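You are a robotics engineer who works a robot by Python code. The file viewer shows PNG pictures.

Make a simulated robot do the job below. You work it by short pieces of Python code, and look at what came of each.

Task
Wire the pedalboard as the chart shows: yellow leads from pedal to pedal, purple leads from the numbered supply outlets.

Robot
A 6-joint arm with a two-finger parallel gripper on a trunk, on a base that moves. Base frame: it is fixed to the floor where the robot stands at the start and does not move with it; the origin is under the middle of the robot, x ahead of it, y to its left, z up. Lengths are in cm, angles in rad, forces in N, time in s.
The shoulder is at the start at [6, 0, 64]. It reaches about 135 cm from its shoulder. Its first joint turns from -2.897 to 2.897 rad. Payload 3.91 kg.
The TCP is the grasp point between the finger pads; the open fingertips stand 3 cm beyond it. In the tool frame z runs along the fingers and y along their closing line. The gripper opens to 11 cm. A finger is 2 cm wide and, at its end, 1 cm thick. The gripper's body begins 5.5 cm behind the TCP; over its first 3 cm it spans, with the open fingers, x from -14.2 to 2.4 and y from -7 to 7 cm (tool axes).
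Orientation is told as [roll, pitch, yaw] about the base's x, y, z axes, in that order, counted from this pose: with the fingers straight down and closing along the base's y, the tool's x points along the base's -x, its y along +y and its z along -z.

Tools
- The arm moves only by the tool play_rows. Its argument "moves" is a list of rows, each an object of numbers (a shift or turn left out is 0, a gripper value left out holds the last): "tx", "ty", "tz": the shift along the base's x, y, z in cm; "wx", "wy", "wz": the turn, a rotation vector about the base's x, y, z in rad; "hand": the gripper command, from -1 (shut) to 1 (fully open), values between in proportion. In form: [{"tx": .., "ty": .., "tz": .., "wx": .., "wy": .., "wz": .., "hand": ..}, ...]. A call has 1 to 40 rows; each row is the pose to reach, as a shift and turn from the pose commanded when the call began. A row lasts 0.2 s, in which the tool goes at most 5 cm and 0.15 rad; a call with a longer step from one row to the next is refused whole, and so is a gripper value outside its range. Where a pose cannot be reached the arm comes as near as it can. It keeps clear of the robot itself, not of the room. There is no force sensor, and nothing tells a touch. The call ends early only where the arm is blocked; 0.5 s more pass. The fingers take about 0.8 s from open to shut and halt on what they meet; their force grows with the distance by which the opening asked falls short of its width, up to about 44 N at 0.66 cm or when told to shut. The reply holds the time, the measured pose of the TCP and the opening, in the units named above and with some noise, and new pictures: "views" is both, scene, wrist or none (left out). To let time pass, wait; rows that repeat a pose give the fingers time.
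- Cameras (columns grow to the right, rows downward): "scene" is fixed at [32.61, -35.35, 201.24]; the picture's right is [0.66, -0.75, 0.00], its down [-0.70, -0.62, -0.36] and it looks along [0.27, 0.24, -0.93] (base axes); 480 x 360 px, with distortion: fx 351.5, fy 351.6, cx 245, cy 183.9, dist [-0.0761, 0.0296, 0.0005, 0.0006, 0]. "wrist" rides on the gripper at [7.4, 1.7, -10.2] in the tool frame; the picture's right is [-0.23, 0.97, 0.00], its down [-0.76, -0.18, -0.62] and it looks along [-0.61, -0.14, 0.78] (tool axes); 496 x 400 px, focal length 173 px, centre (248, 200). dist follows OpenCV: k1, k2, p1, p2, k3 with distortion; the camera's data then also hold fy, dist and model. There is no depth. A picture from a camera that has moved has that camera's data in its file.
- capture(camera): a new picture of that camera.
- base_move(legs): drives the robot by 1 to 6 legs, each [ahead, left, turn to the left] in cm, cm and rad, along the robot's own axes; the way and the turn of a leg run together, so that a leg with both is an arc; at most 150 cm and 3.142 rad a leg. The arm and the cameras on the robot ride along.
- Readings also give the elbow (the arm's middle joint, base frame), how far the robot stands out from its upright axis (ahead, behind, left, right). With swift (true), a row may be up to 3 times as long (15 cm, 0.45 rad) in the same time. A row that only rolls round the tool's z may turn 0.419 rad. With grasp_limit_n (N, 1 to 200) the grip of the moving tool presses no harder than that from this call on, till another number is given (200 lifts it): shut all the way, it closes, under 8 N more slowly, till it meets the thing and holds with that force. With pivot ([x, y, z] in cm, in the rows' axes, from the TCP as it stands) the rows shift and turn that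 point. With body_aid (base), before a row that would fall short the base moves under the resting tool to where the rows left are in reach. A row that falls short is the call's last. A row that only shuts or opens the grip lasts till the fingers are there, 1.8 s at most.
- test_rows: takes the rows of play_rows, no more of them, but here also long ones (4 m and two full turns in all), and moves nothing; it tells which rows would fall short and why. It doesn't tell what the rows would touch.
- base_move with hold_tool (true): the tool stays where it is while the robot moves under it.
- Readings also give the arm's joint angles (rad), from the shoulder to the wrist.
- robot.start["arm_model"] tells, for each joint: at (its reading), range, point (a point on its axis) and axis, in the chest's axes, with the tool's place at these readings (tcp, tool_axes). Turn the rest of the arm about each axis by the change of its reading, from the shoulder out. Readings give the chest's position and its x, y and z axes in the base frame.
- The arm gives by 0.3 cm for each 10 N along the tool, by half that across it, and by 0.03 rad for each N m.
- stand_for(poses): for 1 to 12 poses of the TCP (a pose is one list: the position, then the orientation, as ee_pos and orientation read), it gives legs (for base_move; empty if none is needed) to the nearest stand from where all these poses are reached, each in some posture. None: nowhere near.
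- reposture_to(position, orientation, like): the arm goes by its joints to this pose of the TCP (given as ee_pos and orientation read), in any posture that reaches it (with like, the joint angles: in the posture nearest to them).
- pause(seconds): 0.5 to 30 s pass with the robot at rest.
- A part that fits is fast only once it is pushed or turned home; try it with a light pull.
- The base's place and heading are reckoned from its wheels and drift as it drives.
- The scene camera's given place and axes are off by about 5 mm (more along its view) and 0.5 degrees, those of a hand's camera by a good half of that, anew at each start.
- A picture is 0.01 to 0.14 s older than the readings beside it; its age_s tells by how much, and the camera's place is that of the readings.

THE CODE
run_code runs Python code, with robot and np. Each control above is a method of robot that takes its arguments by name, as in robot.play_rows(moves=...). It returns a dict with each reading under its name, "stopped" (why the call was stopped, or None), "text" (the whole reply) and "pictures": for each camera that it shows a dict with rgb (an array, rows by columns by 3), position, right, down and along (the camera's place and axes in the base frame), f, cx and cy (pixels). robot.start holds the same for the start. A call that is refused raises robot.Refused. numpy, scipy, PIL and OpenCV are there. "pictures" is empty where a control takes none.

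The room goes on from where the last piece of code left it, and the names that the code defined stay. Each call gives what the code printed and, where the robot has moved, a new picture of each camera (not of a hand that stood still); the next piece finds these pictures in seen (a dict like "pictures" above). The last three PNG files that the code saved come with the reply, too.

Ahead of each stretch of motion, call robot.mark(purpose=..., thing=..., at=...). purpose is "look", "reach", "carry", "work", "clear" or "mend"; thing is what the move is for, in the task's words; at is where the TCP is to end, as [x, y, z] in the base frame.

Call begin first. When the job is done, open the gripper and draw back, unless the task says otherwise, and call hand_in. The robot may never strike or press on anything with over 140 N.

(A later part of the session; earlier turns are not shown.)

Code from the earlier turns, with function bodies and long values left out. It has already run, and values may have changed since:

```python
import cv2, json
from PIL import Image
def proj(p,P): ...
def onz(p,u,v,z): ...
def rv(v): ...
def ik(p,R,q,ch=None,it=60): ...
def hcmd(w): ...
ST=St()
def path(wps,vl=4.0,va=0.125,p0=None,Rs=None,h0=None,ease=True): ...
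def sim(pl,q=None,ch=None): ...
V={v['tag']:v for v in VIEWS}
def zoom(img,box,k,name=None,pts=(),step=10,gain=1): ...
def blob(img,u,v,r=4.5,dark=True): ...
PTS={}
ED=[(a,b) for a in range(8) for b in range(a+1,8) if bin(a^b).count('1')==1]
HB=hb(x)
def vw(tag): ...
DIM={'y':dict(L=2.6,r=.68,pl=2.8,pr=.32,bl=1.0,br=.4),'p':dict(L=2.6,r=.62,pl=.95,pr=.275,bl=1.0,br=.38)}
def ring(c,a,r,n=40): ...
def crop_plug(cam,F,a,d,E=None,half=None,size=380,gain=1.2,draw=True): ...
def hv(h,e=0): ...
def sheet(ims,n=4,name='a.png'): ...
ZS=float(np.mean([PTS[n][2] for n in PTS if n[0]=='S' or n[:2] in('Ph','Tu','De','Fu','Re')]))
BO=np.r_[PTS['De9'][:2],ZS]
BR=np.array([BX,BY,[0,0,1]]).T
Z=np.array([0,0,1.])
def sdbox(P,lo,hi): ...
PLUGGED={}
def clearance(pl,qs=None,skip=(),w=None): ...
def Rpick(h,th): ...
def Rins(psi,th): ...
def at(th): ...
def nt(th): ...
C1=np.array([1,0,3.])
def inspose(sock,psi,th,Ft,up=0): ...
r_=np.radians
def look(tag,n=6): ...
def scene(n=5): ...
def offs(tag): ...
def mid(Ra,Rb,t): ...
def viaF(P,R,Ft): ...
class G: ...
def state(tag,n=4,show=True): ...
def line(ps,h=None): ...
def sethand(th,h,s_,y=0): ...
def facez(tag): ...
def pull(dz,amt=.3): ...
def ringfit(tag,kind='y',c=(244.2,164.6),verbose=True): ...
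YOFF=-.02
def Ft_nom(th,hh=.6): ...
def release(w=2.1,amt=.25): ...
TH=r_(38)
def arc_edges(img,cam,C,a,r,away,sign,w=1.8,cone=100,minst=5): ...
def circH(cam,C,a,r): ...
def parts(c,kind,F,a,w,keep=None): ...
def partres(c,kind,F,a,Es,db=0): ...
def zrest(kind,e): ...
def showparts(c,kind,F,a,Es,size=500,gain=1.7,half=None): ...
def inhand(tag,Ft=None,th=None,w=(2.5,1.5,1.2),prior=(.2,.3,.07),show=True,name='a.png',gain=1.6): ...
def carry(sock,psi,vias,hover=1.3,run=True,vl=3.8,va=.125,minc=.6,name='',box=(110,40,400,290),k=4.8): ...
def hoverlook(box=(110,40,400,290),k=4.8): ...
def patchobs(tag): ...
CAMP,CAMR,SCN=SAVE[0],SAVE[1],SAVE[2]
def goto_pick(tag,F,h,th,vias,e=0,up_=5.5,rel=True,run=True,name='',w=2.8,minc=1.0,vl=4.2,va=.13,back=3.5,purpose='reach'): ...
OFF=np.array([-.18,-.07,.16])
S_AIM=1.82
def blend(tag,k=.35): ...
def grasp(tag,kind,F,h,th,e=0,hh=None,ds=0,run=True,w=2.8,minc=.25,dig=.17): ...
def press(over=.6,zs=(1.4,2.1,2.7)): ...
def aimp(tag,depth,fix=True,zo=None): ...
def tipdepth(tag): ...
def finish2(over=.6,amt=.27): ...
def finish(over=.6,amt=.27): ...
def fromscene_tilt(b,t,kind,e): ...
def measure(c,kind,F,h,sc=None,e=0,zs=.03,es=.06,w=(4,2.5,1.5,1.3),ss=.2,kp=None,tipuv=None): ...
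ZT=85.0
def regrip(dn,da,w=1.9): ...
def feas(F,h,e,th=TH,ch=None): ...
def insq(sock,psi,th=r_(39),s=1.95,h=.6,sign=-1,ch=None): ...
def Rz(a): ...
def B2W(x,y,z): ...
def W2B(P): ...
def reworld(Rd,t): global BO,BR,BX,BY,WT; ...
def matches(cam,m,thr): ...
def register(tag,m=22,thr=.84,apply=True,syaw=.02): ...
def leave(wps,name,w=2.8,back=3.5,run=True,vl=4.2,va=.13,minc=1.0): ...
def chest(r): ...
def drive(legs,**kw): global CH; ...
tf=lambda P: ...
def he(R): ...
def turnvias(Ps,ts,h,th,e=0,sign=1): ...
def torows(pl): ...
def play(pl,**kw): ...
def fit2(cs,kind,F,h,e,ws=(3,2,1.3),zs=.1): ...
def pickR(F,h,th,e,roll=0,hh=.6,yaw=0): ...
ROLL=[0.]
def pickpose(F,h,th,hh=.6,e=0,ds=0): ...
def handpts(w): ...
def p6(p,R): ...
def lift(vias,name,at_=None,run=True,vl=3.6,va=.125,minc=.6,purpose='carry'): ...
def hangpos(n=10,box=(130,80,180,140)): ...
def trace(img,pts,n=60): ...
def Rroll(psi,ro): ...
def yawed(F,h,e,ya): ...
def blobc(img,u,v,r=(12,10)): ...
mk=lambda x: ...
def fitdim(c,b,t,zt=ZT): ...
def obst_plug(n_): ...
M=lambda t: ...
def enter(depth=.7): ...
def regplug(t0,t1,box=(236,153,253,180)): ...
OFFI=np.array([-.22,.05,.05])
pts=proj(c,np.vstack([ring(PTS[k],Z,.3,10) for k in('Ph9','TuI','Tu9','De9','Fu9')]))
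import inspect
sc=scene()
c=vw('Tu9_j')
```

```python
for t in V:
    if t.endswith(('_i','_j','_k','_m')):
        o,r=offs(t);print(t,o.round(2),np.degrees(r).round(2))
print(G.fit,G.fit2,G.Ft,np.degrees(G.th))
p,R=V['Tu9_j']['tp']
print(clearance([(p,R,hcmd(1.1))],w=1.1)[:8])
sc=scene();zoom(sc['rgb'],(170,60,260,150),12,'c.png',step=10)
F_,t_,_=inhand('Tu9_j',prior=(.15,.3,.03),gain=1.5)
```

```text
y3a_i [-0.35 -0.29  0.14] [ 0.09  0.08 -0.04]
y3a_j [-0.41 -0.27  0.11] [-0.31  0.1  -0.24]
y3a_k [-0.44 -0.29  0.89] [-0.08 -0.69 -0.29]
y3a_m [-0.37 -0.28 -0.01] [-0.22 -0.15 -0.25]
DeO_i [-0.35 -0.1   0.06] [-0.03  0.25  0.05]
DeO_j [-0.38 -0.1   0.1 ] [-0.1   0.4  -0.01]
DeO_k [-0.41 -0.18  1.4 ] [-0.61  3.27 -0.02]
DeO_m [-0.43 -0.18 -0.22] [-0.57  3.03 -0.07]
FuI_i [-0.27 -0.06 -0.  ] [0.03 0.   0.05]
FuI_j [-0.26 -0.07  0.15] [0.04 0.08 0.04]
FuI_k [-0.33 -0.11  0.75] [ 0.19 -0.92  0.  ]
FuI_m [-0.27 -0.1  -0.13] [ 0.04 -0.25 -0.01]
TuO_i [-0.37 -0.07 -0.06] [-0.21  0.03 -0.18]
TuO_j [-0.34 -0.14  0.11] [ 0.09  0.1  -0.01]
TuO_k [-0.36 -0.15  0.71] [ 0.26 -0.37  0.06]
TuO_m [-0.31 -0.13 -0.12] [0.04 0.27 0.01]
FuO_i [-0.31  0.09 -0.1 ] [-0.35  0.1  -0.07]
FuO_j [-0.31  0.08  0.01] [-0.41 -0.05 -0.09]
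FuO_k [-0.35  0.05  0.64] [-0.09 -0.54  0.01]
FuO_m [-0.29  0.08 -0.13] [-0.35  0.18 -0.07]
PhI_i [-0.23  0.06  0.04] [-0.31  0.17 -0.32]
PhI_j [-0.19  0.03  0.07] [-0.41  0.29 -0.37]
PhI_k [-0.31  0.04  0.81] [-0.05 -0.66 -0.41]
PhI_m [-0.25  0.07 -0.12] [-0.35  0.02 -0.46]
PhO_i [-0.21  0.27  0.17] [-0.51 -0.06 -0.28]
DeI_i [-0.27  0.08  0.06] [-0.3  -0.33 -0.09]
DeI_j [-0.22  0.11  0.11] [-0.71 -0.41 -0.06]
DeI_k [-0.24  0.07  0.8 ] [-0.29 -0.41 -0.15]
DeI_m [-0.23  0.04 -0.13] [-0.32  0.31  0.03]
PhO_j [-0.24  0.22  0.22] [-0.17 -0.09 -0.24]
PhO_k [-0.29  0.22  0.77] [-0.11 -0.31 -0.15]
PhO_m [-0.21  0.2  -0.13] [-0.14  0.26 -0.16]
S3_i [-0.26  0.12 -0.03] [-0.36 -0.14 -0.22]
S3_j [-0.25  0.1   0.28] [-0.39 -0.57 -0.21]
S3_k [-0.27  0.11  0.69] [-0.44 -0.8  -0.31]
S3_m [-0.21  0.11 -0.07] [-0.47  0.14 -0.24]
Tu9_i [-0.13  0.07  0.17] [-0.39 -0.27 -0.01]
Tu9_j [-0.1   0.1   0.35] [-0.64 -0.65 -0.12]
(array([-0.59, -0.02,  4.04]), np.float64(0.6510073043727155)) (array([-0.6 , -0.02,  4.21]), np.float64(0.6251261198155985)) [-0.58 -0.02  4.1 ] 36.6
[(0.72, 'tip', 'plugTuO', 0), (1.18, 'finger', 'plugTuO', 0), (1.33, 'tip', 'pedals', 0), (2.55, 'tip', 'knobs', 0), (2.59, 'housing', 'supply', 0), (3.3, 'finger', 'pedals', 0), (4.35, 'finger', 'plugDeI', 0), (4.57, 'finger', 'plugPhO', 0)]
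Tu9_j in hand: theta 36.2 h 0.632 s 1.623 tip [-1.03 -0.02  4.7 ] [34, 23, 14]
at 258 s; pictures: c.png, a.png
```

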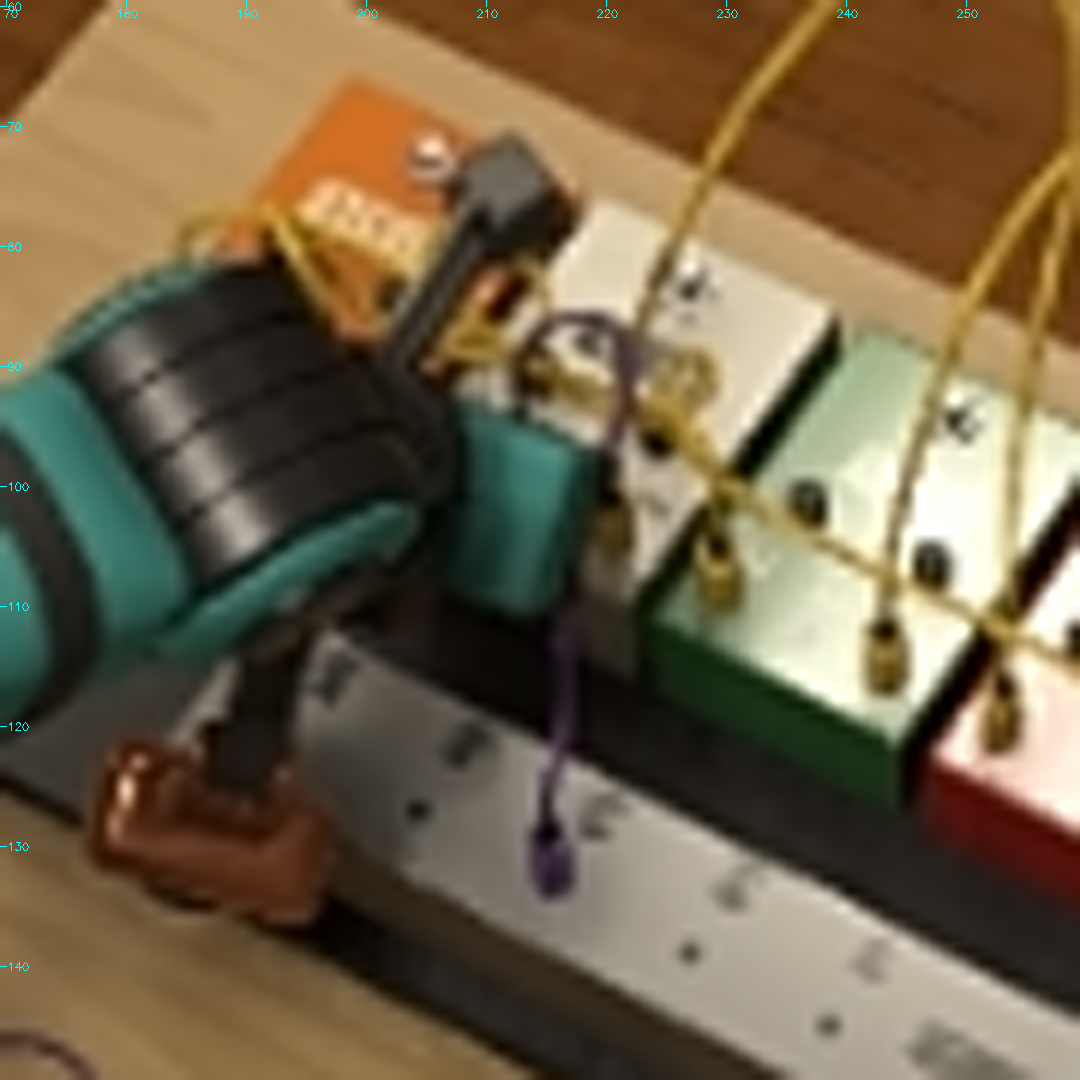

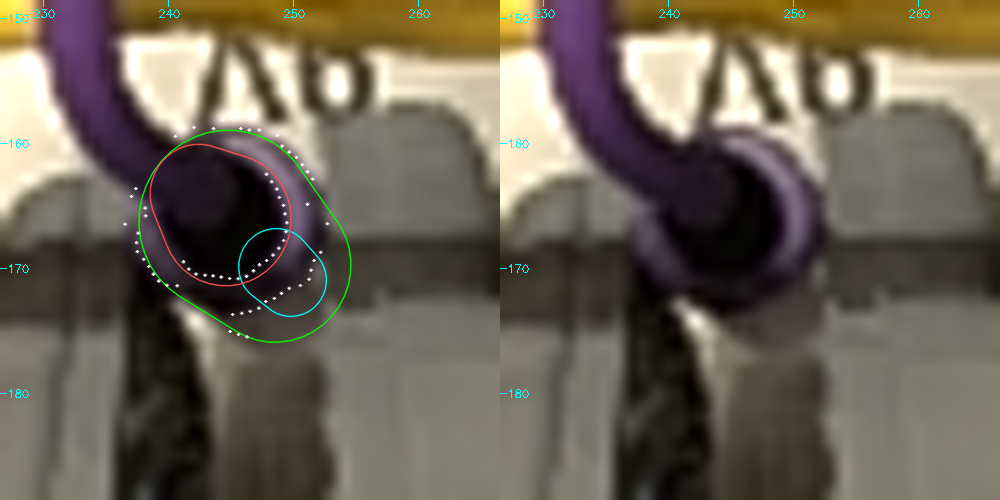

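```python
pj=ST.p.copy();play(line([pj-Z*z for z in(.25,.5,.75,.95)]));c=state('Tu9_k')
print('deflection',offs('Tu9_k')[0][2]-.12,regplug('Tu9_j','Tu9_k'))
zoom(c['rgb'],(180,100,330,230),8,'b.png',step=10)
```

```text
t 259.1 pos [79.09, 22.74, 94.96] err [-0.05  0.09  0.6 ] rot err(deg) [-0.67 -0.91 -0.18] grip 1.06 q [0.15 0.08 0.   1.77 0.4  0.72 2.47] stopped None
loc Tu9_k 6 pts, median err 0.1 corr [-0.03  0.    0.03] [ 0.04 -0.05  0.07] actual-cmd [-0.13  0.09  0.6 ] [-0.59 -0.95 -0.08]
Tu9_k tip-socket [ 0.06  0.01 -0.95] face over top 0.0
deflection 0.4805829172241448 [[-0.02  0.06]
 [-0.   -0.15]]
at 259 s; pictures: scene, wrist, b.png
```

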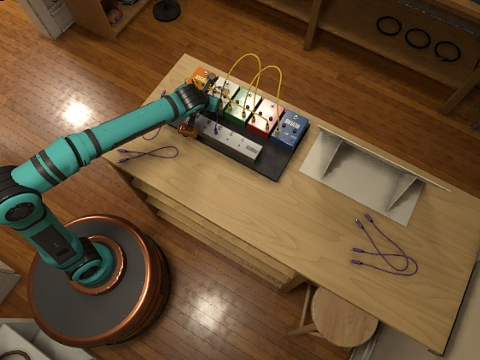

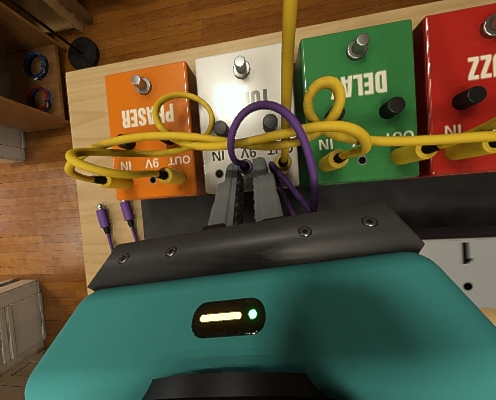

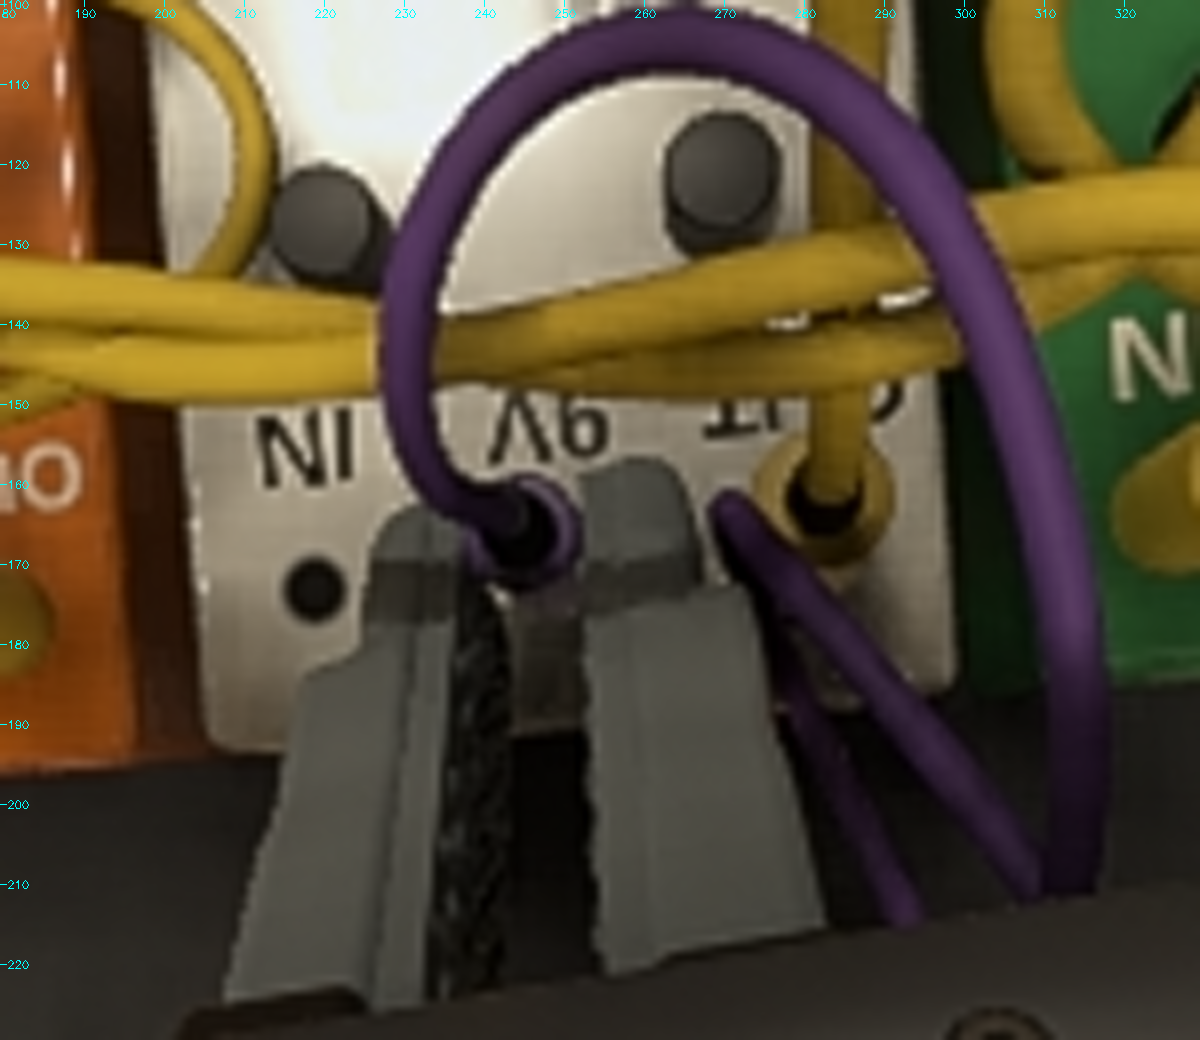

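```python
f0=facez('Tu9_k');V['Tu9_k0']=V['Tu9_k']
play(line([ST.p-Z*.3]));c=state('Tu9_k')
print('moved',facez('Tu9_k')-f0,'deflection',offs('Tu9_k')[0][2]-.12,regplug('Tu9_k0','Tu9_k'))
```

```text
t 259.6 pos [79.07, 22.73, 94.94] err [-0.07  0.08  0.88] rot err(deg) [-0.5  -1.16 -0.05] grip 1.06 q [0.15 0.08 0.   1.78 0.41 0.71 2.46] stopped None
loc Tu9_k 6 pts, median err 0.1 corr [0.02 0.01 0.02] [ 0.01 -0.04 -0.  ] actual-cmd [-0.16  0.08  0.89] [-0.45 -1.28 -0.06]
Tu9_k tip-socket [ 0.06  0.   -0.95] face over top 0.0
moved 0.0027481253321752774 deflection 0.7706747563736559 [[-0.   -0.01]
 [-0.17  0.14]]
at 260 s; pictures: scene, wrist
```

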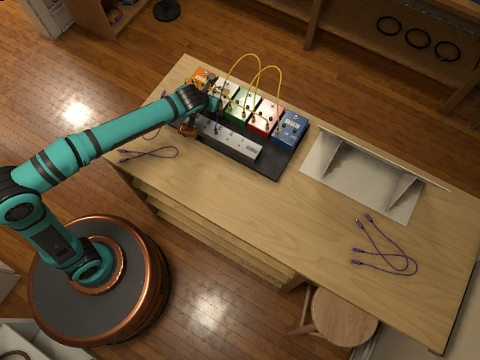

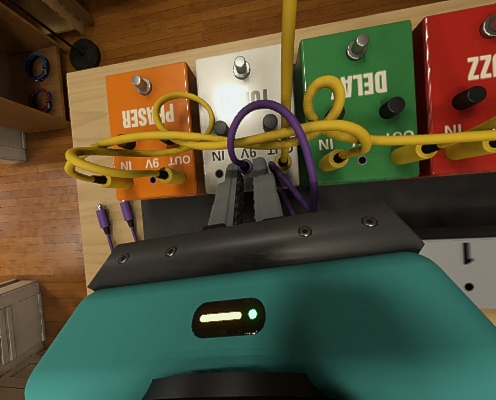

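```python
mv=pull(.77,.22);print(regplug('Tu9_k','Tu9_m'))
```

```text
t 260.2 pos [79.13, 22.74, 94.98] err [-0.01  0.09 -0.07] rot err(deg) [-0.57 -0.28 -0.03] grip 1.06 q [0.15 0.09 0.   1.77 0.39 0.73 2.48] stopped None
loc Tu9_m 6 pts, median err 0.09 corr [-0.01 -0.05  0.04] [ 0.02 -0.07  0.02] actual-cmd [-0.09  0.08 -0.07] [-0.54 -0.37 -0.03]
Tu9_m tip-socket [ 0.05  0.   -0.94] face over top 0.01
pull: plug rose by 0.002 of 0.22
[[-0.    0.03]
 [ 0.   -0.11]]
at 260 s; pictures: scene, wrist
```

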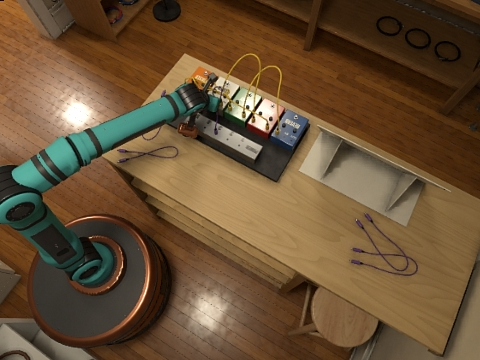

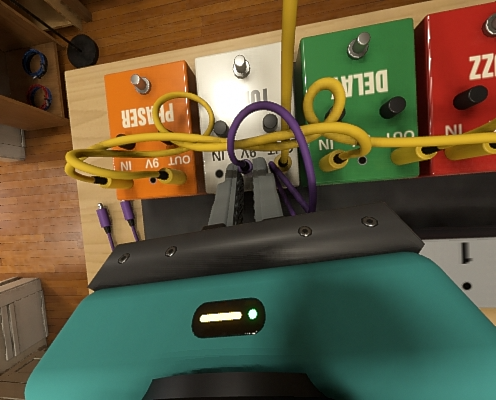

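```python
PLUGGED['Tu9']='p'
print({k:PTS[k].round(2).tolist() for k in PTS if k[0]=='S' or k.endswith('9')})
c=vw('Tu9_m');c2=vw('Tu9_i')
res=[]
for F0 in [(75.7,41.1),(74.5,45)]:
    F,h,e=fit2([c,c2],'p',np.array([*F0,ZT+.56]),r_(20),0,ws=(4,3,2,1.3),zs=.03);res.append((F,h,e))
ims=[crop_plug(cc,F,hv(h,e),DIM['p'],size=500) for F,h,e in res for cc in (c,c2)]
sheet(ims,2)
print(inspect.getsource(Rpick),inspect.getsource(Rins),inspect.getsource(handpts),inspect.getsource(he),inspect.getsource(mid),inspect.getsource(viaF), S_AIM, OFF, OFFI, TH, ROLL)
```

```text
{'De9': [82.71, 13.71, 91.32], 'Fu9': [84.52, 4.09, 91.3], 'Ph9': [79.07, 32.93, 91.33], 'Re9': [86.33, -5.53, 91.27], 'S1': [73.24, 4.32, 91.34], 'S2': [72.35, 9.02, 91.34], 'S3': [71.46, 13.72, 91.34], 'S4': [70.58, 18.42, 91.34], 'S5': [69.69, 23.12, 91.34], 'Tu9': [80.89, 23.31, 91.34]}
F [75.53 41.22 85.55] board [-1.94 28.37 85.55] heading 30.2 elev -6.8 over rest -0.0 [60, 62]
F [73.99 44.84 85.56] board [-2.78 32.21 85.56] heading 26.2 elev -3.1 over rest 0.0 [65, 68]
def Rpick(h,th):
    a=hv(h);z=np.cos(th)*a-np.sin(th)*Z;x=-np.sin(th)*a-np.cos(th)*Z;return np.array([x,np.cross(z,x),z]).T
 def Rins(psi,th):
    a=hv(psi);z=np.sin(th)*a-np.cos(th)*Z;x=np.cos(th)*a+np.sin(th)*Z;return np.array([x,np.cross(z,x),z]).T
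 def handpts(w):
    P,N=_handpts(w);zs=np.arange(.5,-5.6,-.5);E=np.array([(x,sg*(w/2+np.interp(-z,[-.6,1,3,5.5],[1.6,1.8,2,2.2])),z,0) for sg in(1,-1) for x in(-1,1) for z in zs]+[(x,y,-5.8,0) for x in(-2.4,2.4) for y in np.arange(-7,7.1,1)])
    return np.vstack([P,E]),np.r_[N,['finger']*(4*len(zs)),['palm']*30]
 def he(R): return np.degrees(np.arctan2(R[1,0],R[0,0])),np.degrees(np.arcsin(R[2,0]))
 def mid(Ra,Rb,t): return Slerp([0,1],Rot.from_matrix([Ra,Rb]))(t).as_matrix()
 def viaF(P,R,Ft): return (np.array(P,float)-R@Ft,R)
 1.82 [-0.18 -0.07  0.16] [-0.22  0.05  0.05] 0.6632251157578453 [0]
at 260 s; pictures: a.png
```

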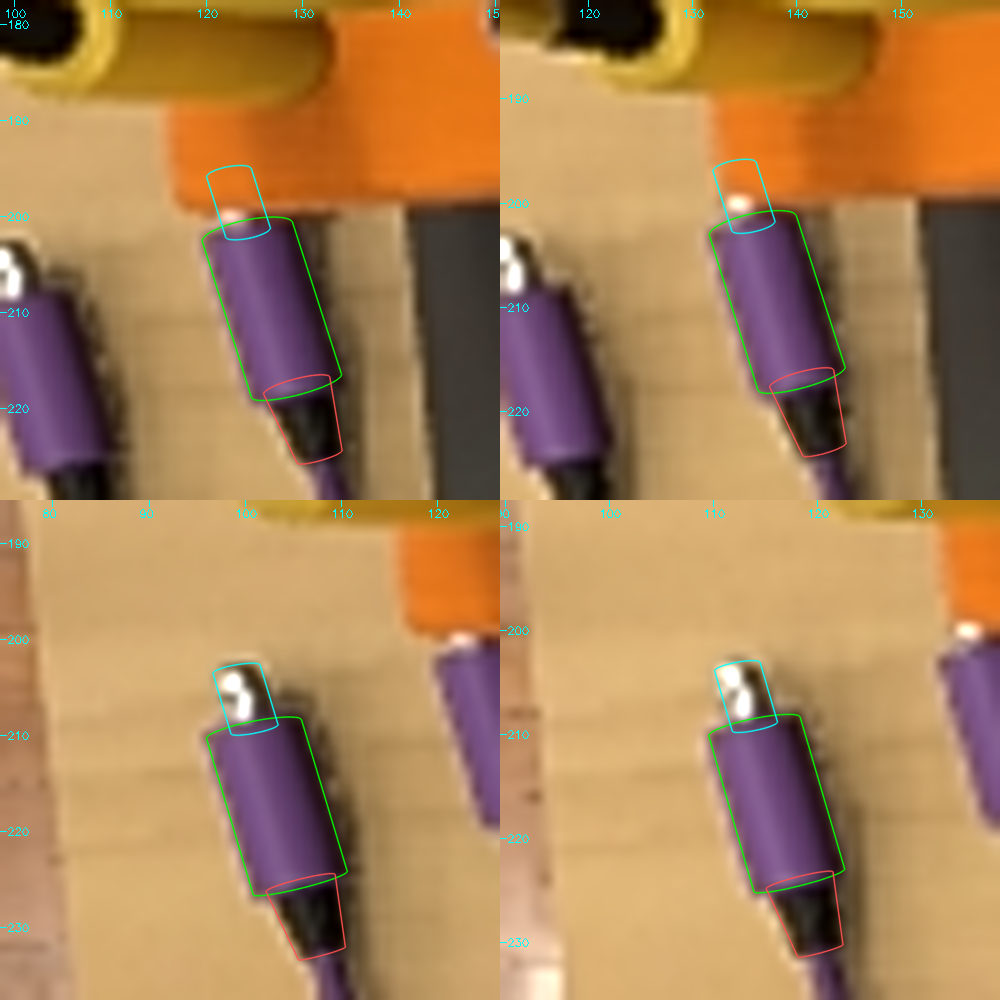

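```python
P3=[(res[0][0],r_(28)),(res[1][0],r_(25))]
for F,h in P3:
    for th in(38,40,42,45):
        pg,Rg=pickpose(F,h,r_(th),.72,0);q=feas(F,h,0,r_(th))
        print(F[:2],th,q,clearance([(pg,Rg,hcmd(2.6))],[q])[:5])
print()
P_=dict(PLUGGED)
for psi in(-20,-12,5,11,20,30):
    q,e,cl=insq('S5',r_(psi),r_(45),1.72,.5,sign=1);print('S5',psi,q,round(e,2),cl[:3])
PLUGGED['S5']='p'
for th in(38,40,43):
  for psi in(26,31,36,41,46):
    Ft=C1+.5*nt(r_(th))+1.75*at(r_(th));p,R=inspose('De9',r_(psi),r_(th),Ft,0);q,e=ik(p,R,[0,.1,0,1.7,0,.6,2.5]);print('De9',th,psi,q,round(e,2),clearance([(p,R,hcmd(1.6))])[:5])
PLUGGED.pop('S5')
```

```text
[75.53 41.22] 38 [-0.06 -0.01  0.    2.1   1.07  0.38 -1.31] [(-0.17, 'tip', 'table', 0), (-0.01, 'finger', 'board', 0), (0.14, 'tip', 'board', 0), (1.31, 'finger', 'table', 0), (1.35, 'camera', 'table', 0)]
[75.53 41.22] 40 [-0.07 -0.01  0.    2.08  0.95  0.4  -1.19] [(-0.17, 'tip', 'table', 0), (0.06, 'finger', 'board', 0), (0.15, 'tip', 'board', 0), (1.37, 'finger', 'table', 0), (1.83, 'finger', 'pedals', 0)]
[75.53 41.22] 42 [-0.07 -0.    0.    2.06  0.84  0.41 -1.09] [(-0.17, 'tip', 'table', 0), (0.12, 'finger', 'board', 0), (0.17, 'tip', 'board', 0), (1.44, 'finger', 'table', 0), (1.76, 'finger', 'pedals', 0)]
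[75.53 41.22] 45 [-0.08  0.01  0.    2.04  0.7   0.45 -0.95] [(-0.17, 'tip', 'table', 0), (0.19, 'tip', 'board', 0), (0.21, 'finger', 'board', 0), (1.53, 'finger', 'table', 0), (1.66, 'finger', 'pedals', 0)]
[73.99 44.84] 38 [-0.15 -0.03  0.    2.12  0.95  0.28 -1.11] [(-0.16, 'tip', 'table', 0), (1.31, 'finger', 'table', 0), (1.36, 'camera', 'table', 0), (2.83, 'palm', 'board', 0), (3.11, 'finger', 'board', 0)]
[73.99 44.84] 40 [-0.15 -0.03  0.    2.11  0.8   0.3  -0.96] [(-0.16, 'tip', 'table', 0), (1.38, 'finger', 'table', 0), (1.89, 'camera', 'table', 0), (3.1, 'palm', 'board', 0), (3.19, 'finger', 'board', 0)]
[73.99 44.84] 42 [-0.16 -0.02  0.    2.09  0.68  0.33 -0.85] [(-0.16, 'tip', 'table', 0), (1.44, 'finger', 'table', 0), (2.42, 'camera', 'table', 0), (3.25, 'finger', 'board', 0), (3.36, 'palm', 'board', 0)]
[73.99 44.84] 45 [-0.16 -0.02  0.    2.06  0.54  0.38 -0.71] [(-0.16, 'tip', 'table', 0), (1.53, 'finger', 'table', 0), (3.2, 'camera', 'table', 0), (3.34, 'finger', 'board', 0), (3.75, 'palm', 'board', 0)]

S5 -20 [-0.01 -0.14  0.    2.05 -0.51  0.53  3.  ] 25.39 [(0.33, 'tip', 'supply', 0), (2.02, 'finger', 'supply', 0), (3.8, 'housing', 'table', 0)]
S5 -12 [ 0.04 -0.15  0.    2.06 -0.27  0.46  3.  ] 15.14 [(0.33, 'tip', 'supply', 0), (2.02, 'finger', 'supply', 0), (3.8, 'housing', 'table', 0)]
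S5 5 [ 0.14 -0.14  0.    2.06  0.36  0.48  2.66] 0.0 [(0.33, 'tip', 'supply', 0), (2.06, 'finger', 'supply', 0), (3.8, 'housing', 'table', 0)]
S5 11 [ 0.18 -0.13  0.    2.05  0.52  0.53  2.42] 0.01 [(0.33, 'tip', 'supply', 0), (2.12, 'finger', 'supply', 0), (3.8, 'housing', 'table', 0)]
S5 20 [ 0.22 -0.11  0.    2.03  0.69  0.64  2.13] 0.0 [(0.33, 'tip', 'supply', 0), (2.03, 'finger', 'supply', 0), (3.8, 'housing', 'table', 0)]
S5 30 [ 0.27 -0.08  0.    2.    0.79  0.78  1.9 ] 0.0 [(0.33, 'tip', 'supply', 0), (2.02, 'finger', 'supply', 0), (3.8, 'housing', 'table', 0)]
De9 38 26 [0.32 0.17 0.   1.68 0.59 0.87 2.08] 0.0 [(0.27, 'finger', 'plugDeO', 0), (0.41, 'tip', 'plugDeO', 0), (0.43, 'tip', 'plugDeI', 0), (0.52, 'tip', 'pedals', 0), (1.33, 'finger', 'plugDeI', 0)]
De9 38 31 [0.33 0.19 0.   1.66 0.63 0.93 1.98] 0.0 [(0.21, 'finger', 'plugDeO', 0), (0.33, 'tip', 'plugDeO', 0), (0.45, 'tip', 'plugDeI', 0), (0.52, 'tip', 'pedals', 0), (1.36, 'housing', 'supply', 0)]
De9 38 36 [0.34 0.2  0.   1.64 0.65 0.99 1.9 ] 0.01 [(0.22, 'finger', 'plugDeO', 0), (0.24, 'tip', 'plugDeO', 0), (0.5, 'tip', 'plugDeI', 0), (0.52, 'tip', 'pedals', 0), (0.83, 'housing', 'supply', 0)]
De9 38 41 [0.35 0.22 0.   1.61 0.67 1.05 1.81] 0.0 [(0.12, 'tip', 'plugDeO', 0), (0.25, 'housing', 'supply', 0), (0.29, 'finger', 'plugDeO', 0), (0.52, 'tip', 'pedals', 0), (0.59, 'tip', 'plugDeI', 0)]
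De9 38 46 [0.36 0.24 0.   1.59 0.68 1.12 1.74] 0.0 [(-0.02, 'tip', 'plugDeO', 0), (0.02, 'housing', 'supply', 0), (0.29, 'finger', 'plugDeO', 0), (0.52, 'tip', 'pedals', 0), (0.7, 'tip', 'plugDeI', 0)]
De9 40 26 [0.32 0.17 0.   1.69 0.64 0.85 2.04] 0.0 [(0.25, 'finger', 'plugDeO', 0), (0.41, 'tip', 'plugDeO', 0), (0.43, 'tip', 'plugDeI', 0), (0.47, 'tip', 'pedals', 0), (1.37, 'finger', 'plugDeI', 0)]
De9 40 31 [0.34 0.18 0.   1.67 0.67 0.91 1.94] 0.01 [(0.16, 'finger', 'plugDeO', 0), (0.33, 'tip', 'plugDeO', 0), (0.45, 'tip', 'plugDeI', 0), (0.47, 'tip', 'pedals', 0), (1.23, 'housing', 'supply', 0)]
De9 40 36 [0.35 0.2  0.   1.65 0.7  0.98 1.86] 0.0 [(0.15, 'finger', 'plugDeO', 0), (0.25, 'tip', 'plugDeO', 0), (0.47, 'tip', 'pedals', 0), (0.5, 'tip', 'plugDeI', 0), (0.67, 'housing', 'supply', 0)]
De9 40 41 [0.36 0.22 0.   1.63 0.71 1.04 1.78] 0.0 [(-0.0, 'housing', 'supply', 0), (0.13, 'tip', 'plugDeO', 0), (0.21, 'finger', 'plugDeO', 0), (0.47, 'tip', 'pedals', 0), (0.59, 'tip', 'plugDeI', 0)]
De9 40 46 [0.37 0.24 0.   1.6  0.72 1.11 1.7 ] 0.0 [(-0.55, 'housing', 'supply', 0), (-0.02, 'tip', 'plugDeO', 0), (0.31, 'finger', 'plugDeO', 0), (0.47, 'tip', 'pedals', 0), (0.7, 'tip', 'plugDeI', 0)]
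De9 43 26 [0.33 0.16 0.   1.72 0.72 0.82 1.97] 0.01 [(0.22, 'finger', 'plugDeO', 0), (0.39, 'tip', 'pedals', 0), (0.41, 'tip', 'plugDeO', 0), (0.43, 'tip', 'plugDeI', 0), (1.43, 'finger', 'plugDeI', 0)]
De9 43 31 [0.35 0.18 0.   1.7  0.75 0.89 1.88] 0.0 [(0.1, 'finger', 'plugDeO', 0), (0.33, 'tip', 'plugDeO', 0), (0.39, 'tip', 'pedals', 0), (0.45, 'tip', 'plugDeI', 0), (1.13, 'housing', 'supply', 0)]
De9 43 36 [0.36 0.19 0.   1.67 0.77 0.96 1.8 ] 0.0 [(0.05, 'finger', 'plugDeO', 0), (0.27, 'tip', 'plugDeO', 0), (0.39, 'tip', 'pedals', 0), (0.5, 'tip', 'plugDeI', 0), (0.56, 'housing', 'supply', 0)]
De9 43 41 [0.37 0.22 0.   1.65 0.78 1.03 1.73] 0.0 [(-0.1, 'housing', 'supply', 0), (0.09, 'finger', 'plugDeO', 0), (0.14, 'tip', 'plugDeO', 0), (0.39, 'tip', 'pedals', 0), (0.59, 'tip', 'plugDeI', 0)]
De9 43 46 [0.38 0.24 0.   1.62 0.79 1.1  1.66] 0.0 [(-0.87, 'housing', 'supply', 0), (-0.02, 'tip', 'plugDeO', 0), (0.21, 'finger', 'plugDeO', 0), (0.39, 'tip', 'pedals', 0), (0.7, 'tip', 'plugDeI', 0)]
at 260 s; pictures: none, as the robot has not moved
```

```python
P_=dict(PLUGGED);PLUGGED.clear()
for t in V:
    if t.endswith(('_k','_j')) or t.startswith('DeO'):
        p,R=V[t]['tp'];o,r=offs(t);cl=[c for c in clearance([(p,R,0)],w=1.2) if c[1] in('housing','palm')]
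        a,e=he(R);print(t,'beta',round(a-10.9,1),'th',round(e,1),'TCP over',round(p[2]-ZS,2),'dz',o[2].round(2),np.degrees(r).round(2),cl[:2])
PLUGGED.update(P_)
```

```text
y3a_j beta 2.1 th 40.8 TCP over 5.2 dz 0.11 [-0.31  0.1  -0.24] [(2.37, 'housing', 'supply', 0), (6.03, 'housing', 'board', 0)]
y3a_k beta 2.0 th 41.7 TCP over 3.58 dz 0.89 [-0.08 -0.69 -0.29] [(1.43, 'housing', 'supply', 0), (4.27, 'housing', 'board', 0)]
DeO_i beta 6.1 th 45.8 TCP over 7.1 dz 0.06 [-0.03  0.25  0.05] [(2.5, 'housing', 'supply', 0), (6.49, 'housing', 'board', 0)]
DeO_j beta 6.1 th 45.5 TCP over 5.37 dz 0.1 [-0.1   0.4  -0.01] [(1.63, 'housing', 'supply', 0), (4.93, 'housing', 'board', 0)]
DeO_k beta 5.8 th 42.6 TCP over 3.97 dz 1.4 [-0.61  3.27 -0.02] [(1.76, 'housing', 'supply', 0), (4.37, 'housing', 'board', 0)]
DeO_m beta 5.7 th 42.9 TCP over 3.98 dz -0.22 [-0.57  3.03 -0.07] [(1.75, 'housing', 'supply', 0), (4.32, 'housing', 'board', 0)]
DeO_o beta 6.2 th 40.1 TCP over 4.13 dz 0.11 [-0.15 -0.2  -0.09] [(1.97, 'housing', 'supply', 0), (5.17, 'housing', 'board', 0)]
DeO_p beta 6.3 th 40.1 TCP over 3.32 dz 0.5 [-0.32 -0.33 -0.17] [(1.73, 'housing', 'supply', 0), (4.37, 'housing', 'board', 0)]
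DeO_q beta 6.3 th 40.1 TCP over 3.29 dz 0.77 [-0.33 -0.31 -0.17] [(1.73, 'housing', 'supply', 0), (4.35, 'housing', 'board', 0)]
DeO_r beta 6.3 th 39.4 TCP over 3.32 dz -0.14 [-0.51  0.36 -0.18] [(1.74, 'housing', 'supply', 0), (4.54, 'housing', 'board', 0)]
FuI_j beta 3.1 th 38.0 TCP over 5.85 dz 0.15 [0.04 0.08 0.04] [(3.27, 'housing', 'supply', 0), (7.36, 'housing', 'board', 0)]
FuI_k beta 3.2 th 39.0 TCP over 3.63 dz 0.75 [ 0.19 -0.92  0.  ] [(1.77, 'housing', 'supply', 0), (4.96, 'housing', 'board', 0)]
TuO_j beta 12.3 th 39.7 TCP over 5.73 dz 0.11 [ 0.09  0.1  -0.01] [(2.62, 'housing', 'supply', 0), (6.76, 'housing', 'board', 0)]
TuO_k beta 12.4 th 40.2 TCP over 3.64 dz 0.71 [ 0.26 -0.37  0.06] [(1.54, 'housing', 'supply', 0), (4.58, 'housing', 'board', 0)]
FuO_j beta 1.6 th 38.3 TCP over 5.48 dz 0.01 [-0.41 -0.05 -0.09] [(2.87, 'housing', 'supply', 0), (6.9, 'housing', 'board', 0)]
FuO_k beta 1.5 th 38.9 TCP over 3.42 dz 0.64 [-0.09 -0.54  0.01] [(1.47, 'housing', 'supply', 0), (4.76, 'housing', 'board', 0)]
PhI_j beta -3.2 th 43.5 TCP over 5.45 dz 0.07 [-0.41  0.29 -0.37] [(5.48, 'housing', 'board', 0), (6.5, 'housing', 'table', 0)]
PhI_k beta -3.4 th 44.5 TCP over 3.49 dz 0.81 [-0.05 -0.66 -0.41] [(3.38, 'housing', 'board', 0), (4.28, 'housing', 'table', 0)]
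DeI_j beta 13.4 th 40.0 TCP over 5.63 dz 0.11 [-0.71 -0.41 -0.06] [(2.55, 'housing', 'supply', 0), (6.59, 'housing', 'board', 0)]
DeI_k beta 13.0 th 40.2 TCP over 3.61 dz 0.8 [-0.29 -0.41 -0.15] [(1.67, 'housing', 'supply', 0), (4.58, 'housing', 'board', 0)]
PhO_j beta -3.5 th 50.8 TCP over 4.29 dz 0.22 [-0.17 -0.09 -0.24] [(2.61, 'housing', 'supply', 0), (2.76, 'housing', 'board', 0)]
PhO_k beta -3.5 th 51.0 TCP over 2.94 dz 0.77 [-0.11 -0.31 -0.15] [(1.51, 'housing', 'board', 0), (2.05, 'housing', 'table', 0)]
S3_j beta -1.0 th 46.2 TCP over 3.71 dz 0.28 [-0.39 -0.57 -0.21] [(4.04, 'housing', 'table', 0), (8.55, 'palm', 'supply', 0)]
S3_k beta -1.0 th 46.4 TCP over 3.18 dz 0.69 [-0.44 -0.8  -0.31] [(3.45, 'housing', 'table', 0), (8.18, 'palm', 'supply', 0)]
Tu9_j beta 6.2 th 36.9 TCP over 4.34 dz 0.35 [-0.64 -0.65 -0.12] [(2.59, 'housing', 'supply', 0), (6.2, 'housing', 'board', 0)]
Tu9_k beta 6.3 th 37.5 TCP over 3.63 dz 0.89 [-0.45 -1.28 -0.06] [(2.26, 'housing', 'supply', 0), (5.34, 'housing', 'board', 0)]
at 260 s; pictures: none, as the robot has not moved
```

```python
print(HB.round(2),ED)
HD=np.array([HB[a]+(HB[b]-HB[a])*t for a,b in ED for t in np.linspace(0,1,21)])
def sup_gap(p,R,xr=(-13,-7.3)):
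    B=(p+HD@R.T-BO)@BR;d=sdbox(B,(xr[0],-14.85,-6),(xr[1],14.85,0));i=d.argmin();return round(float(d[i]),2),B[i].round(1),HD[i].round(1)
for t in V:
    if t.endswith(('_k',)) or t.startswith('DeO'):
        p,R=V[t]['tp'];o,r=offs(t);a,e=he(R);print(t,'beta',round(a-10.9,1),'th',round(e,1),np.degrees(r).round(2),sup_gap(p,R))
sc=scene(8);p,R=V['Tu9_m']['tp']
im=cv2.resize(np.clip(sc['rgb'][100:150,160:220],0,255).astype(np.uint8),None,fx=18,fy=18,interpolation=cv2.INTER_CUBIC)
for a,b in ED:
    U=(proj(SCN,[p+R@HB[a],p+R@HB[b]])-[160,100]+.5)*18;cv2.line(im,tuple(U[0].astype(int)),tuple(U[1].astype(int)),(0,255,0),1)
Image.fromarray(im).save('a.png')
```

```text
[[-11.18  -4.71 -11.18]
 [-13.26  -5.09  -6.89]
 [-12.12   0.47 -11.18]
 [-14.2    0.09  -6.89]
 [ -9.66  -4.43 -10.41]
 [-11.74  -4.81  -6.13]
 [-10.6    0.74 -10.41]
 [-12.68   0.36  -6.13]] [(0, 1), (0, 2), (0, 4), (1, 3), (1, 5), (2, 3), (2, 6), (3, 7), (4, 5), (4, 6), (5, 7), (6, 7)]
y3a_k beta 2.0 th 41.7 [-0.08 -0.69 -0.29] (1.93, array([-14.9, -12.5,   0.3]), array([-11.7,  -4.8,  -6.1]))
DeO_i beta 6.1 th 45.8 [-0.03  0.25  0.05] (3.0, array([-14.9,  -4.8,   2.3]), array([-12.7,   0.4,  -6.1]))
DeO_j beta 6.1 th 45.5 [-0.1   0.4  -0.01] (2.13, array([-15. ,  -5. ,   0.6]), array([-12.7,   0.4,  -6.1]))
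DeO_k beta 5.8 th 42.6 [-0.61  3.27 -0.02] (2.26, array([-15.2,  -0.9,   0.4]), array([-11.9,  -3.8,  -6.1]))
DeO_m beta 5.7 th 42.9 [-0.57  3.03 -0.07] (2.25, array([-15.2,  -0.7,   0.4]), array([-11.9,  -4. ,  -6.1]))
DeO_o beta 6.2 th 40.1 [-0.15 -0.2  -0.09] (2.47, array([-15.4,  -5.2,   0.7]), array([-12.7,   0.4,  -6.1]))
DeO_p beta 6.3 th 40.1 [-0.32 -0.33 -0.17] (2.23, array([-15.2,   0.2,   0.4]), array([-11.7,  -4.8,  -6.1]))
DeO_q beta 6.3 th 40.1 [-0.33 -0.31 -0.17] (2.23, array([-15.2,   0.2,   0.4]), array([-11.7,  -4.8,  -6.1]))
DeO_r beta 6.3 th 39.4 [-0.51  0.36 -0.18] (2.24, array([-15.2,   0.2,   0.6]), array([-11.7,  -4.8,  -6.1]))
FuI_k beta 3.2 th 39.0 [ 0.19 -0.92  0.  ] (2.27, array([-15. ,  -3.1,   1. ]), array([-11.7,  -4.8,  -6.1]))
TuO_k beta 12.4 th 40.2 [ 0.26 -0.37  0.06] (2.04, array([-15. ,   2.9,   0.1]), array([-12.7,   0.4,  -6.1]))
FuO_k beta 1.5 th 38.9 [-0.09 -0.54  0.01] (1.97, array([-14.8,  -8.5,   0.8]), array([-11.7,  -4.8,  -6.1]))
PhI_k beta -3.4 th 44.5 [-0.05 -0.66 -0.41] (8.16, array([-15. ,  22.8,  -1. ]), array([-12.7,   0.4,  -6.1]))
DeI_k beta 13.0 th 40.2 [-0.29 -0.41 -0.15] (2.17, array([-15.2,  -1.1,   0.1]), array([-12.7,   0.4,  -6.1]))
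PhO_k beta -3.5 th 51.0 [-0.11 -0.31 -0.15] (3.15, array([-15.3,  17.1,  -3.1]), array([-12.7,   0.4,  -6.1]))
S3_k beta -1.0 th 46.4 [-0.44 -0.8  -0.31] (12.84, array([-25.8,   7.1,  -1.1]), array([-11.7,  -4.8,  -6.1]))
Tu9_k beta 6.3 th 37.5 [-0.45 -1.28 -0.06] (2.76, array([-15.6,   8.7,   0.9]), array([-12.5,  -0.7,  -6.1]))
at 260 s; pictures: a.png
```

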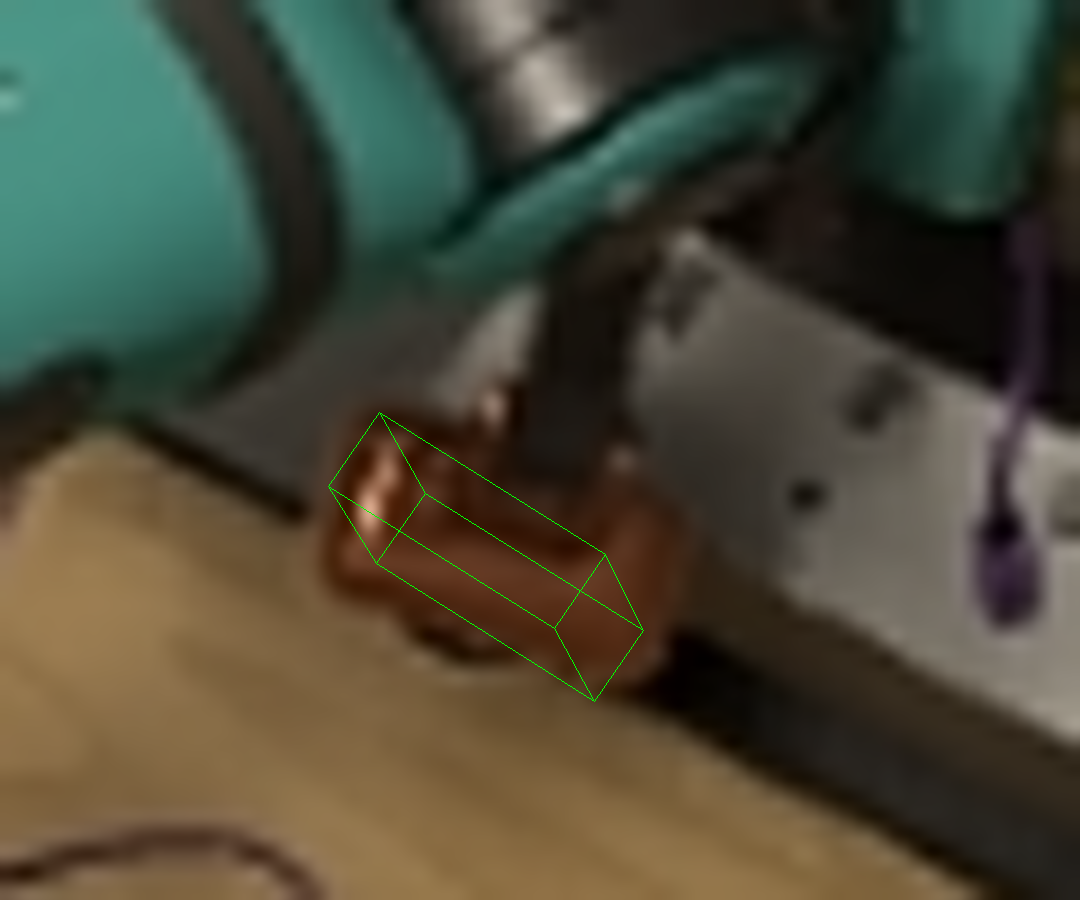

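```python
HV=[(sc['rgb'].copy(),V['Tu9_m']['tp'])]
c=vw('Tu9_m');g=c['rgb'].astype(float).sum(2)
for v in(205,212,219,226):
    row=g[v,136:150];m=(row[:3].mean()+row[-3:].mean())/2;i=np.where(row<m)[0][0];u=136+i-1+(row[i-1]-m)/(row[i-1]-row[i])
    print(v,u.round(2),W2B(onz(c,u,v,ZS-5.0)))
F,h=P3[0]
for ya in(0,-5,-8):
  for w in(2.2,2.4):
    F2,h2=yawed(F,h,0,r_(ya));pg,Rg=pickpose(F2,h2,r_(45),.72,0);q=feas(F2,h2,0,r_(45))
    print(ya,w,q,clearance([(pg,Rg,hcmd(w))],[q])[1:7])
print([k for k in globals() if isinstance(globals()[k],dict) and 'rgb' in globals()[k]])
```

```text
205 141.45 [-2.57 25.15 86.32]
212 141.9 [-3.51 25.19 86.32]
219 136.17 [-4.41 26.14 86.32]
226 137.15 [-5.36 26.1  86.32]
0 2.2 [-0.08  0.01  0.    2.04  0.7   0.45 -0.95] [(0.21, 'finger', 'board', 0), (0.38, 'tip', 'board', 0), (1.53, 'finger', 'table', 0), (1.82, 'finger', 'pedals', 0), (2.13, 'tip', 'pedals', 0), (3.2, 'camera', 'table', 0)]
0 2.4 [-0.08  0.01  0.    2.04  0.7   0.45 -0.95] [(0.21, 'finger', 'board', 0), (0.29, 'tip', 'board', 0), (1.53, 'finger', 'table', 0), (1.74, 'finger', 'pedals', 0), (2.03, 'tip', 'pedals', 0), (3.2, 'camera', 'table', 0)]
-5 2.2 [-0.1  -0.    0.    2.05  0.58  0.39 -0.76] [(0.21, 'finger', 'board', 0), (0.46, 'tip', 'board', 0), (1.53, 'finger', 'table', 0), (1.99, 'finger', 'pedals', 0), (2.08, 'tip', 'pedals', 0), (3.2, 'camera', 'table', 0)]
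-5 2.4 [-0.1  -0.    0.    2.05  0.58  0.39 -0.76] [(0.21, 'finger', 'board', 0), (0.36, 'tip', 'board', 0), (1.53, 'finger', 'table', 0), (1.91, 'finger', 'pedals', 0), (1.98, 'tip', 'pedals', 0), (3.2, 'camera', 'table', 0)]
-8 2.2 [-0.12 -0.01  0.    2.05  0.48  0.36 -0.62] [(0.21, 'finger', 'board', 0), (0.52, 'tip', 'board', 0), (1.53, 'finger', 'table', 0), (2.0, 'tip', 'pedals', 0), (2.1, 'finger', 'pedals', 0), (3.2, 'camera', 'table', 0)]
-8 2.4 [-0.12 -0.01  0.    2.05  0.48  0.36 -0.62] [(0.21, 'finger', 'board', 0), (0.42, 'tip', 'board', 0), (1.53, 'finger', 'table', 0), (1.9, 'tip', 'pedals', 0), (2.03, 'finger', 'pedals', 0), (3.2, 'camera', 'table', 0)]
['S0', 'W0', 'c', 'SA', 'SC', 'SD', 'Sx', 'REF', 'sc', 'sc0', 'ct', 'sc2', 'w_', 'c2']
at 260 s; pictures: none, as the robot has not moved
```

```python
def release(w=None,amt=None):
    w=w or G.rw;amt=G.amt if amt is None else amt;p=ST.p-Z*amt
    return [(p,ST.R.copy(),ST.h),(p,ST.R.copy(),hcmd(w))],p,ST.R[:,2]
def leave(wps,name,w=2.8,back=3.5,run=True,vl=4.2,va=.13,minc=1.0):
    pl0,p,zt=release();pl=pl0+path([(p-zt*back,ST.R,hcmd(G.rw))]+[(np.array(P,float),R,hcmd(w)) for P,R in wps],p0=p,h0=hcmd(G.rw),vl=vl,va=va)
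    qs,es=sim(pl);cl=clearance(pl[4:],qs[4:]);print(len(pl),'rows; ik',es.max().round(2),'q',qs[-1],cl[:4])
    t=robot.test_rows(moves=torows(pl[:40]))['text']
    if 'every row' not in t or cl[0][0]<minc or len(pl)>40: print('NOT RUN',t);return False
    if run: robot.mark(purpose='clear',thing=name,at=pl[-1][0].tolist());play(pl)
    return run
def goto_pick(tag,F,h,th,vias,e=0,up_=5.5,rel=True,run=True,name='',w=2.8,minc=1.0,vl=4.2,va=.13,back=3.5,purpose='reach'):
    pg,Rg=pickpose(F,h,th,.6,e);hov=(pg+Z*up_-hv(h)*.5-OFF,Rg,hcmd(w))
    vv=[(np.array(P,float),mid(ST.R,Rg,t) if np.isscalar(t) else t,hcmd(w)) for P,t in vias]
    if rel:
        pl0,p,zt=release();pl=pl0+path([(p-zt*back,ST.R,hcmd(G.rw))]+vv+[hov],p0=p,h0=hcmd(G.rw),vl=vl,va=va);k=4
    else: pl=path(vv+[hov],vl=vl,va=va);k=0
    G.pl=pl
    qs,es=sim(pl);cl=clearance(pl[k:],qs[k:]);qg,eg=sim([(pg,Rg,0)],qs[-1])
    print(len(pl),'rows; ik',es.max().round(2),eg.round(2),'q',qs[-1],qg[0],'max',np.abs(qs[:,4:]).max(0),'min q6',qs[:,5].min().round(2),'dq',np.abs(np.diff(qs,axis=0)).max().round(2),'\n',cl[:4],'\n at grasp',clearance([(pg,Rg,hcmd(w))],qg)[:5])
    t=robot.test_rows(moves=torows((pl+[(pg,Rg,hcmd(w))])[:40]))['text']
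    if 'every row' not in t or cl[0][0]<minc or es.max()>.5 or len(pl)>40: print('NOT RUN',t);return None
    if not run: return None
    robot.mark(purpose=purpose,thing=name,at=pg.tolist());play(pl);c=look(tag);return c
def rollvias(Ps,ts,R1,sign,R0=None):
    """orientations that swing the tool axis the short way while rolling round it in the given sense"""
    R0=ST.R if R0 is None else R0;w=np.cross(R0[:,2],R1[:,2]);n=np.linalg.norm(w);w=w/max(n,1e-9)*np.arctan2(n,R0[:,2]@R1[:,2])
    M=(rv(w)@R0).T@R1;a=np.arctan2(M[1,0],M[0,0]);a=a%(2*np.pi) if sign>0 else -((-a)%(2*np.pi))
    print('roll',np.degrees(a).round(),'swing',np.degrees(np.linalg.norm(w)).round())
    return [(P,rv(w*t)@R0@rv(np.array([0,0,a*t]))) for P,t in zip(Ps,ts)]
G.rw=1.6;G.amt=.2
F,h=P3[0];Fa,ha=yawed(F,h,0,r_(-4));tha=r_(47)
Rg=pickpose(Fa,ha,tha)[1]
vias=rollvias([(73,24,103),(68,31,104.5),(67,37,102)],[.08,.42,.78],Rg,-1)
goto_pick('p3a_h',Fa,ha,tha,vias,w=2.3,run=False,name='purple lead for outlet 5',back=4,va=.135)
print([p.round(1).tolist() for p,R,h_ in G.pl])
```

```text
roll -186.0 swing 8.0
29 rows; ik 0.02 [0.] q [-0.1  -0.03  0.    1.96  0.44  0.52 -0.63] [-0.1   0.01  0.    2.03  0.53  0.44 -0.73] max [0.44 0.86 2.48] min q6 0.52 dq 0.16 
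 [(2.05, 'tip', 'pedals', 24), (2.92, 'finger', 'pedals', 24), (3.48, 'tip', 'plugPhI', 24), (3.74, 'finger', 'plugPhI', 24)] 
 at grasp [(-0.05, 'tip', 'table', 0), (0.39, 'finger', 'board', 0), (0.44, 'tip', 'board', 0), (1.71, 'finger', 'table', 0), (1.84, 'finger', 'pedals', 0)]
[[79.1, 22.6, 94.9], [79.1, 22.6, 94.9], [77.9, 22.1, 96.6], [75.5, 22.3, 99.9], [73.8, 23.3, 102.2], [72.7, 24.3, 103.1], [71.7, 25.2, 103.5], [70.9, 26.1, 103.8], [70.2, 26.9, 104.0], [69.6, 27.7, 104.2], [69.1, 28.5, 104.3], [68.7, 29.3, 104.4], [68.3, 30.1, 104.5], [68.0, 30.9, 104.5], [67.8, 31.7, 104.5], [67.6, 32.5, 104.4], [67.5, 33.2, 104.2], [67.3, 33.9, 104.0], [67.2, 34.5, 103.7], [67.1, 35.1, 103.3], [67.1, 35.8, 103.0], [67.0, 36.4, 102.5], [67.0, 37.0, 102.0], [67.3, 37.6, 101.1], [68.1, 38.1, 99.8], [69.2, 38.6, 98.1], [70.4, 39.1, 96.1], [71.8, 39.5, 94.1], [72.4, 39.7, 93.2]]
at 260 s; pictures: scene, wrist
```

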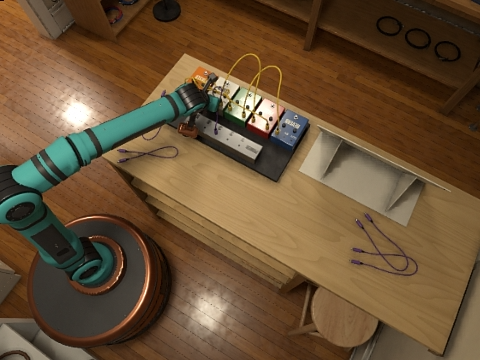

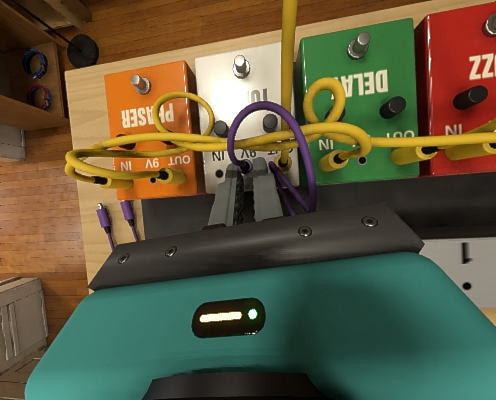

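```python
c=goto_pick('p3a_h',Fa,ha,tha,vias,w=2.3,name='purple lead for outlet 5',back=4,va=.135)
sc=scene(8);HV.append((sc['rgb'].copy(),V['p3a_h']['tp']))
zoom(sc['rgb'],(100,40,320,200),6,'c.png');zoom(c['rgb'],(0,0,496,300),2.6,'b.png',step=20)
```

```text
29 rows; ik 0.02 [0.] q [-0.1  -0.03  0.    1.96  0.44  0.52 -0.63] [-0.1   0.01  0.    2.03  0.53  0.44 -0.73] max [0.44 0.86 2.48] min q6 0.52 dq 0.16 
 [(2.05, 'tip', 'pedals', 24), (2.92, 'finger', 'pedals', 24), (3.48, 'tip', 'plugPhI', 24), (3.74, 'finger', 'plugPhI', 24)] 
 at grasp [(-0.05, 'tip', 'table', 0), (0.39, 'finger', 'board', 0), (0.44, 'tip', 'board', 0), (1.71, 'finger', 'table', 0), (1.84, 'finger', 'pedals', 0)]
t 266.8 pos [72.24, 40.05, 93.27] err [-0.21  0.35  0.1 ] rot err(deg) [0.06 0.49 0.36] grip 2.25 q [-0.1  -0.04  0.    1.97  0.44  0.54 -0.62] stopped None
at 267 s; pictures: scene, wrist, c.png, b.png
```

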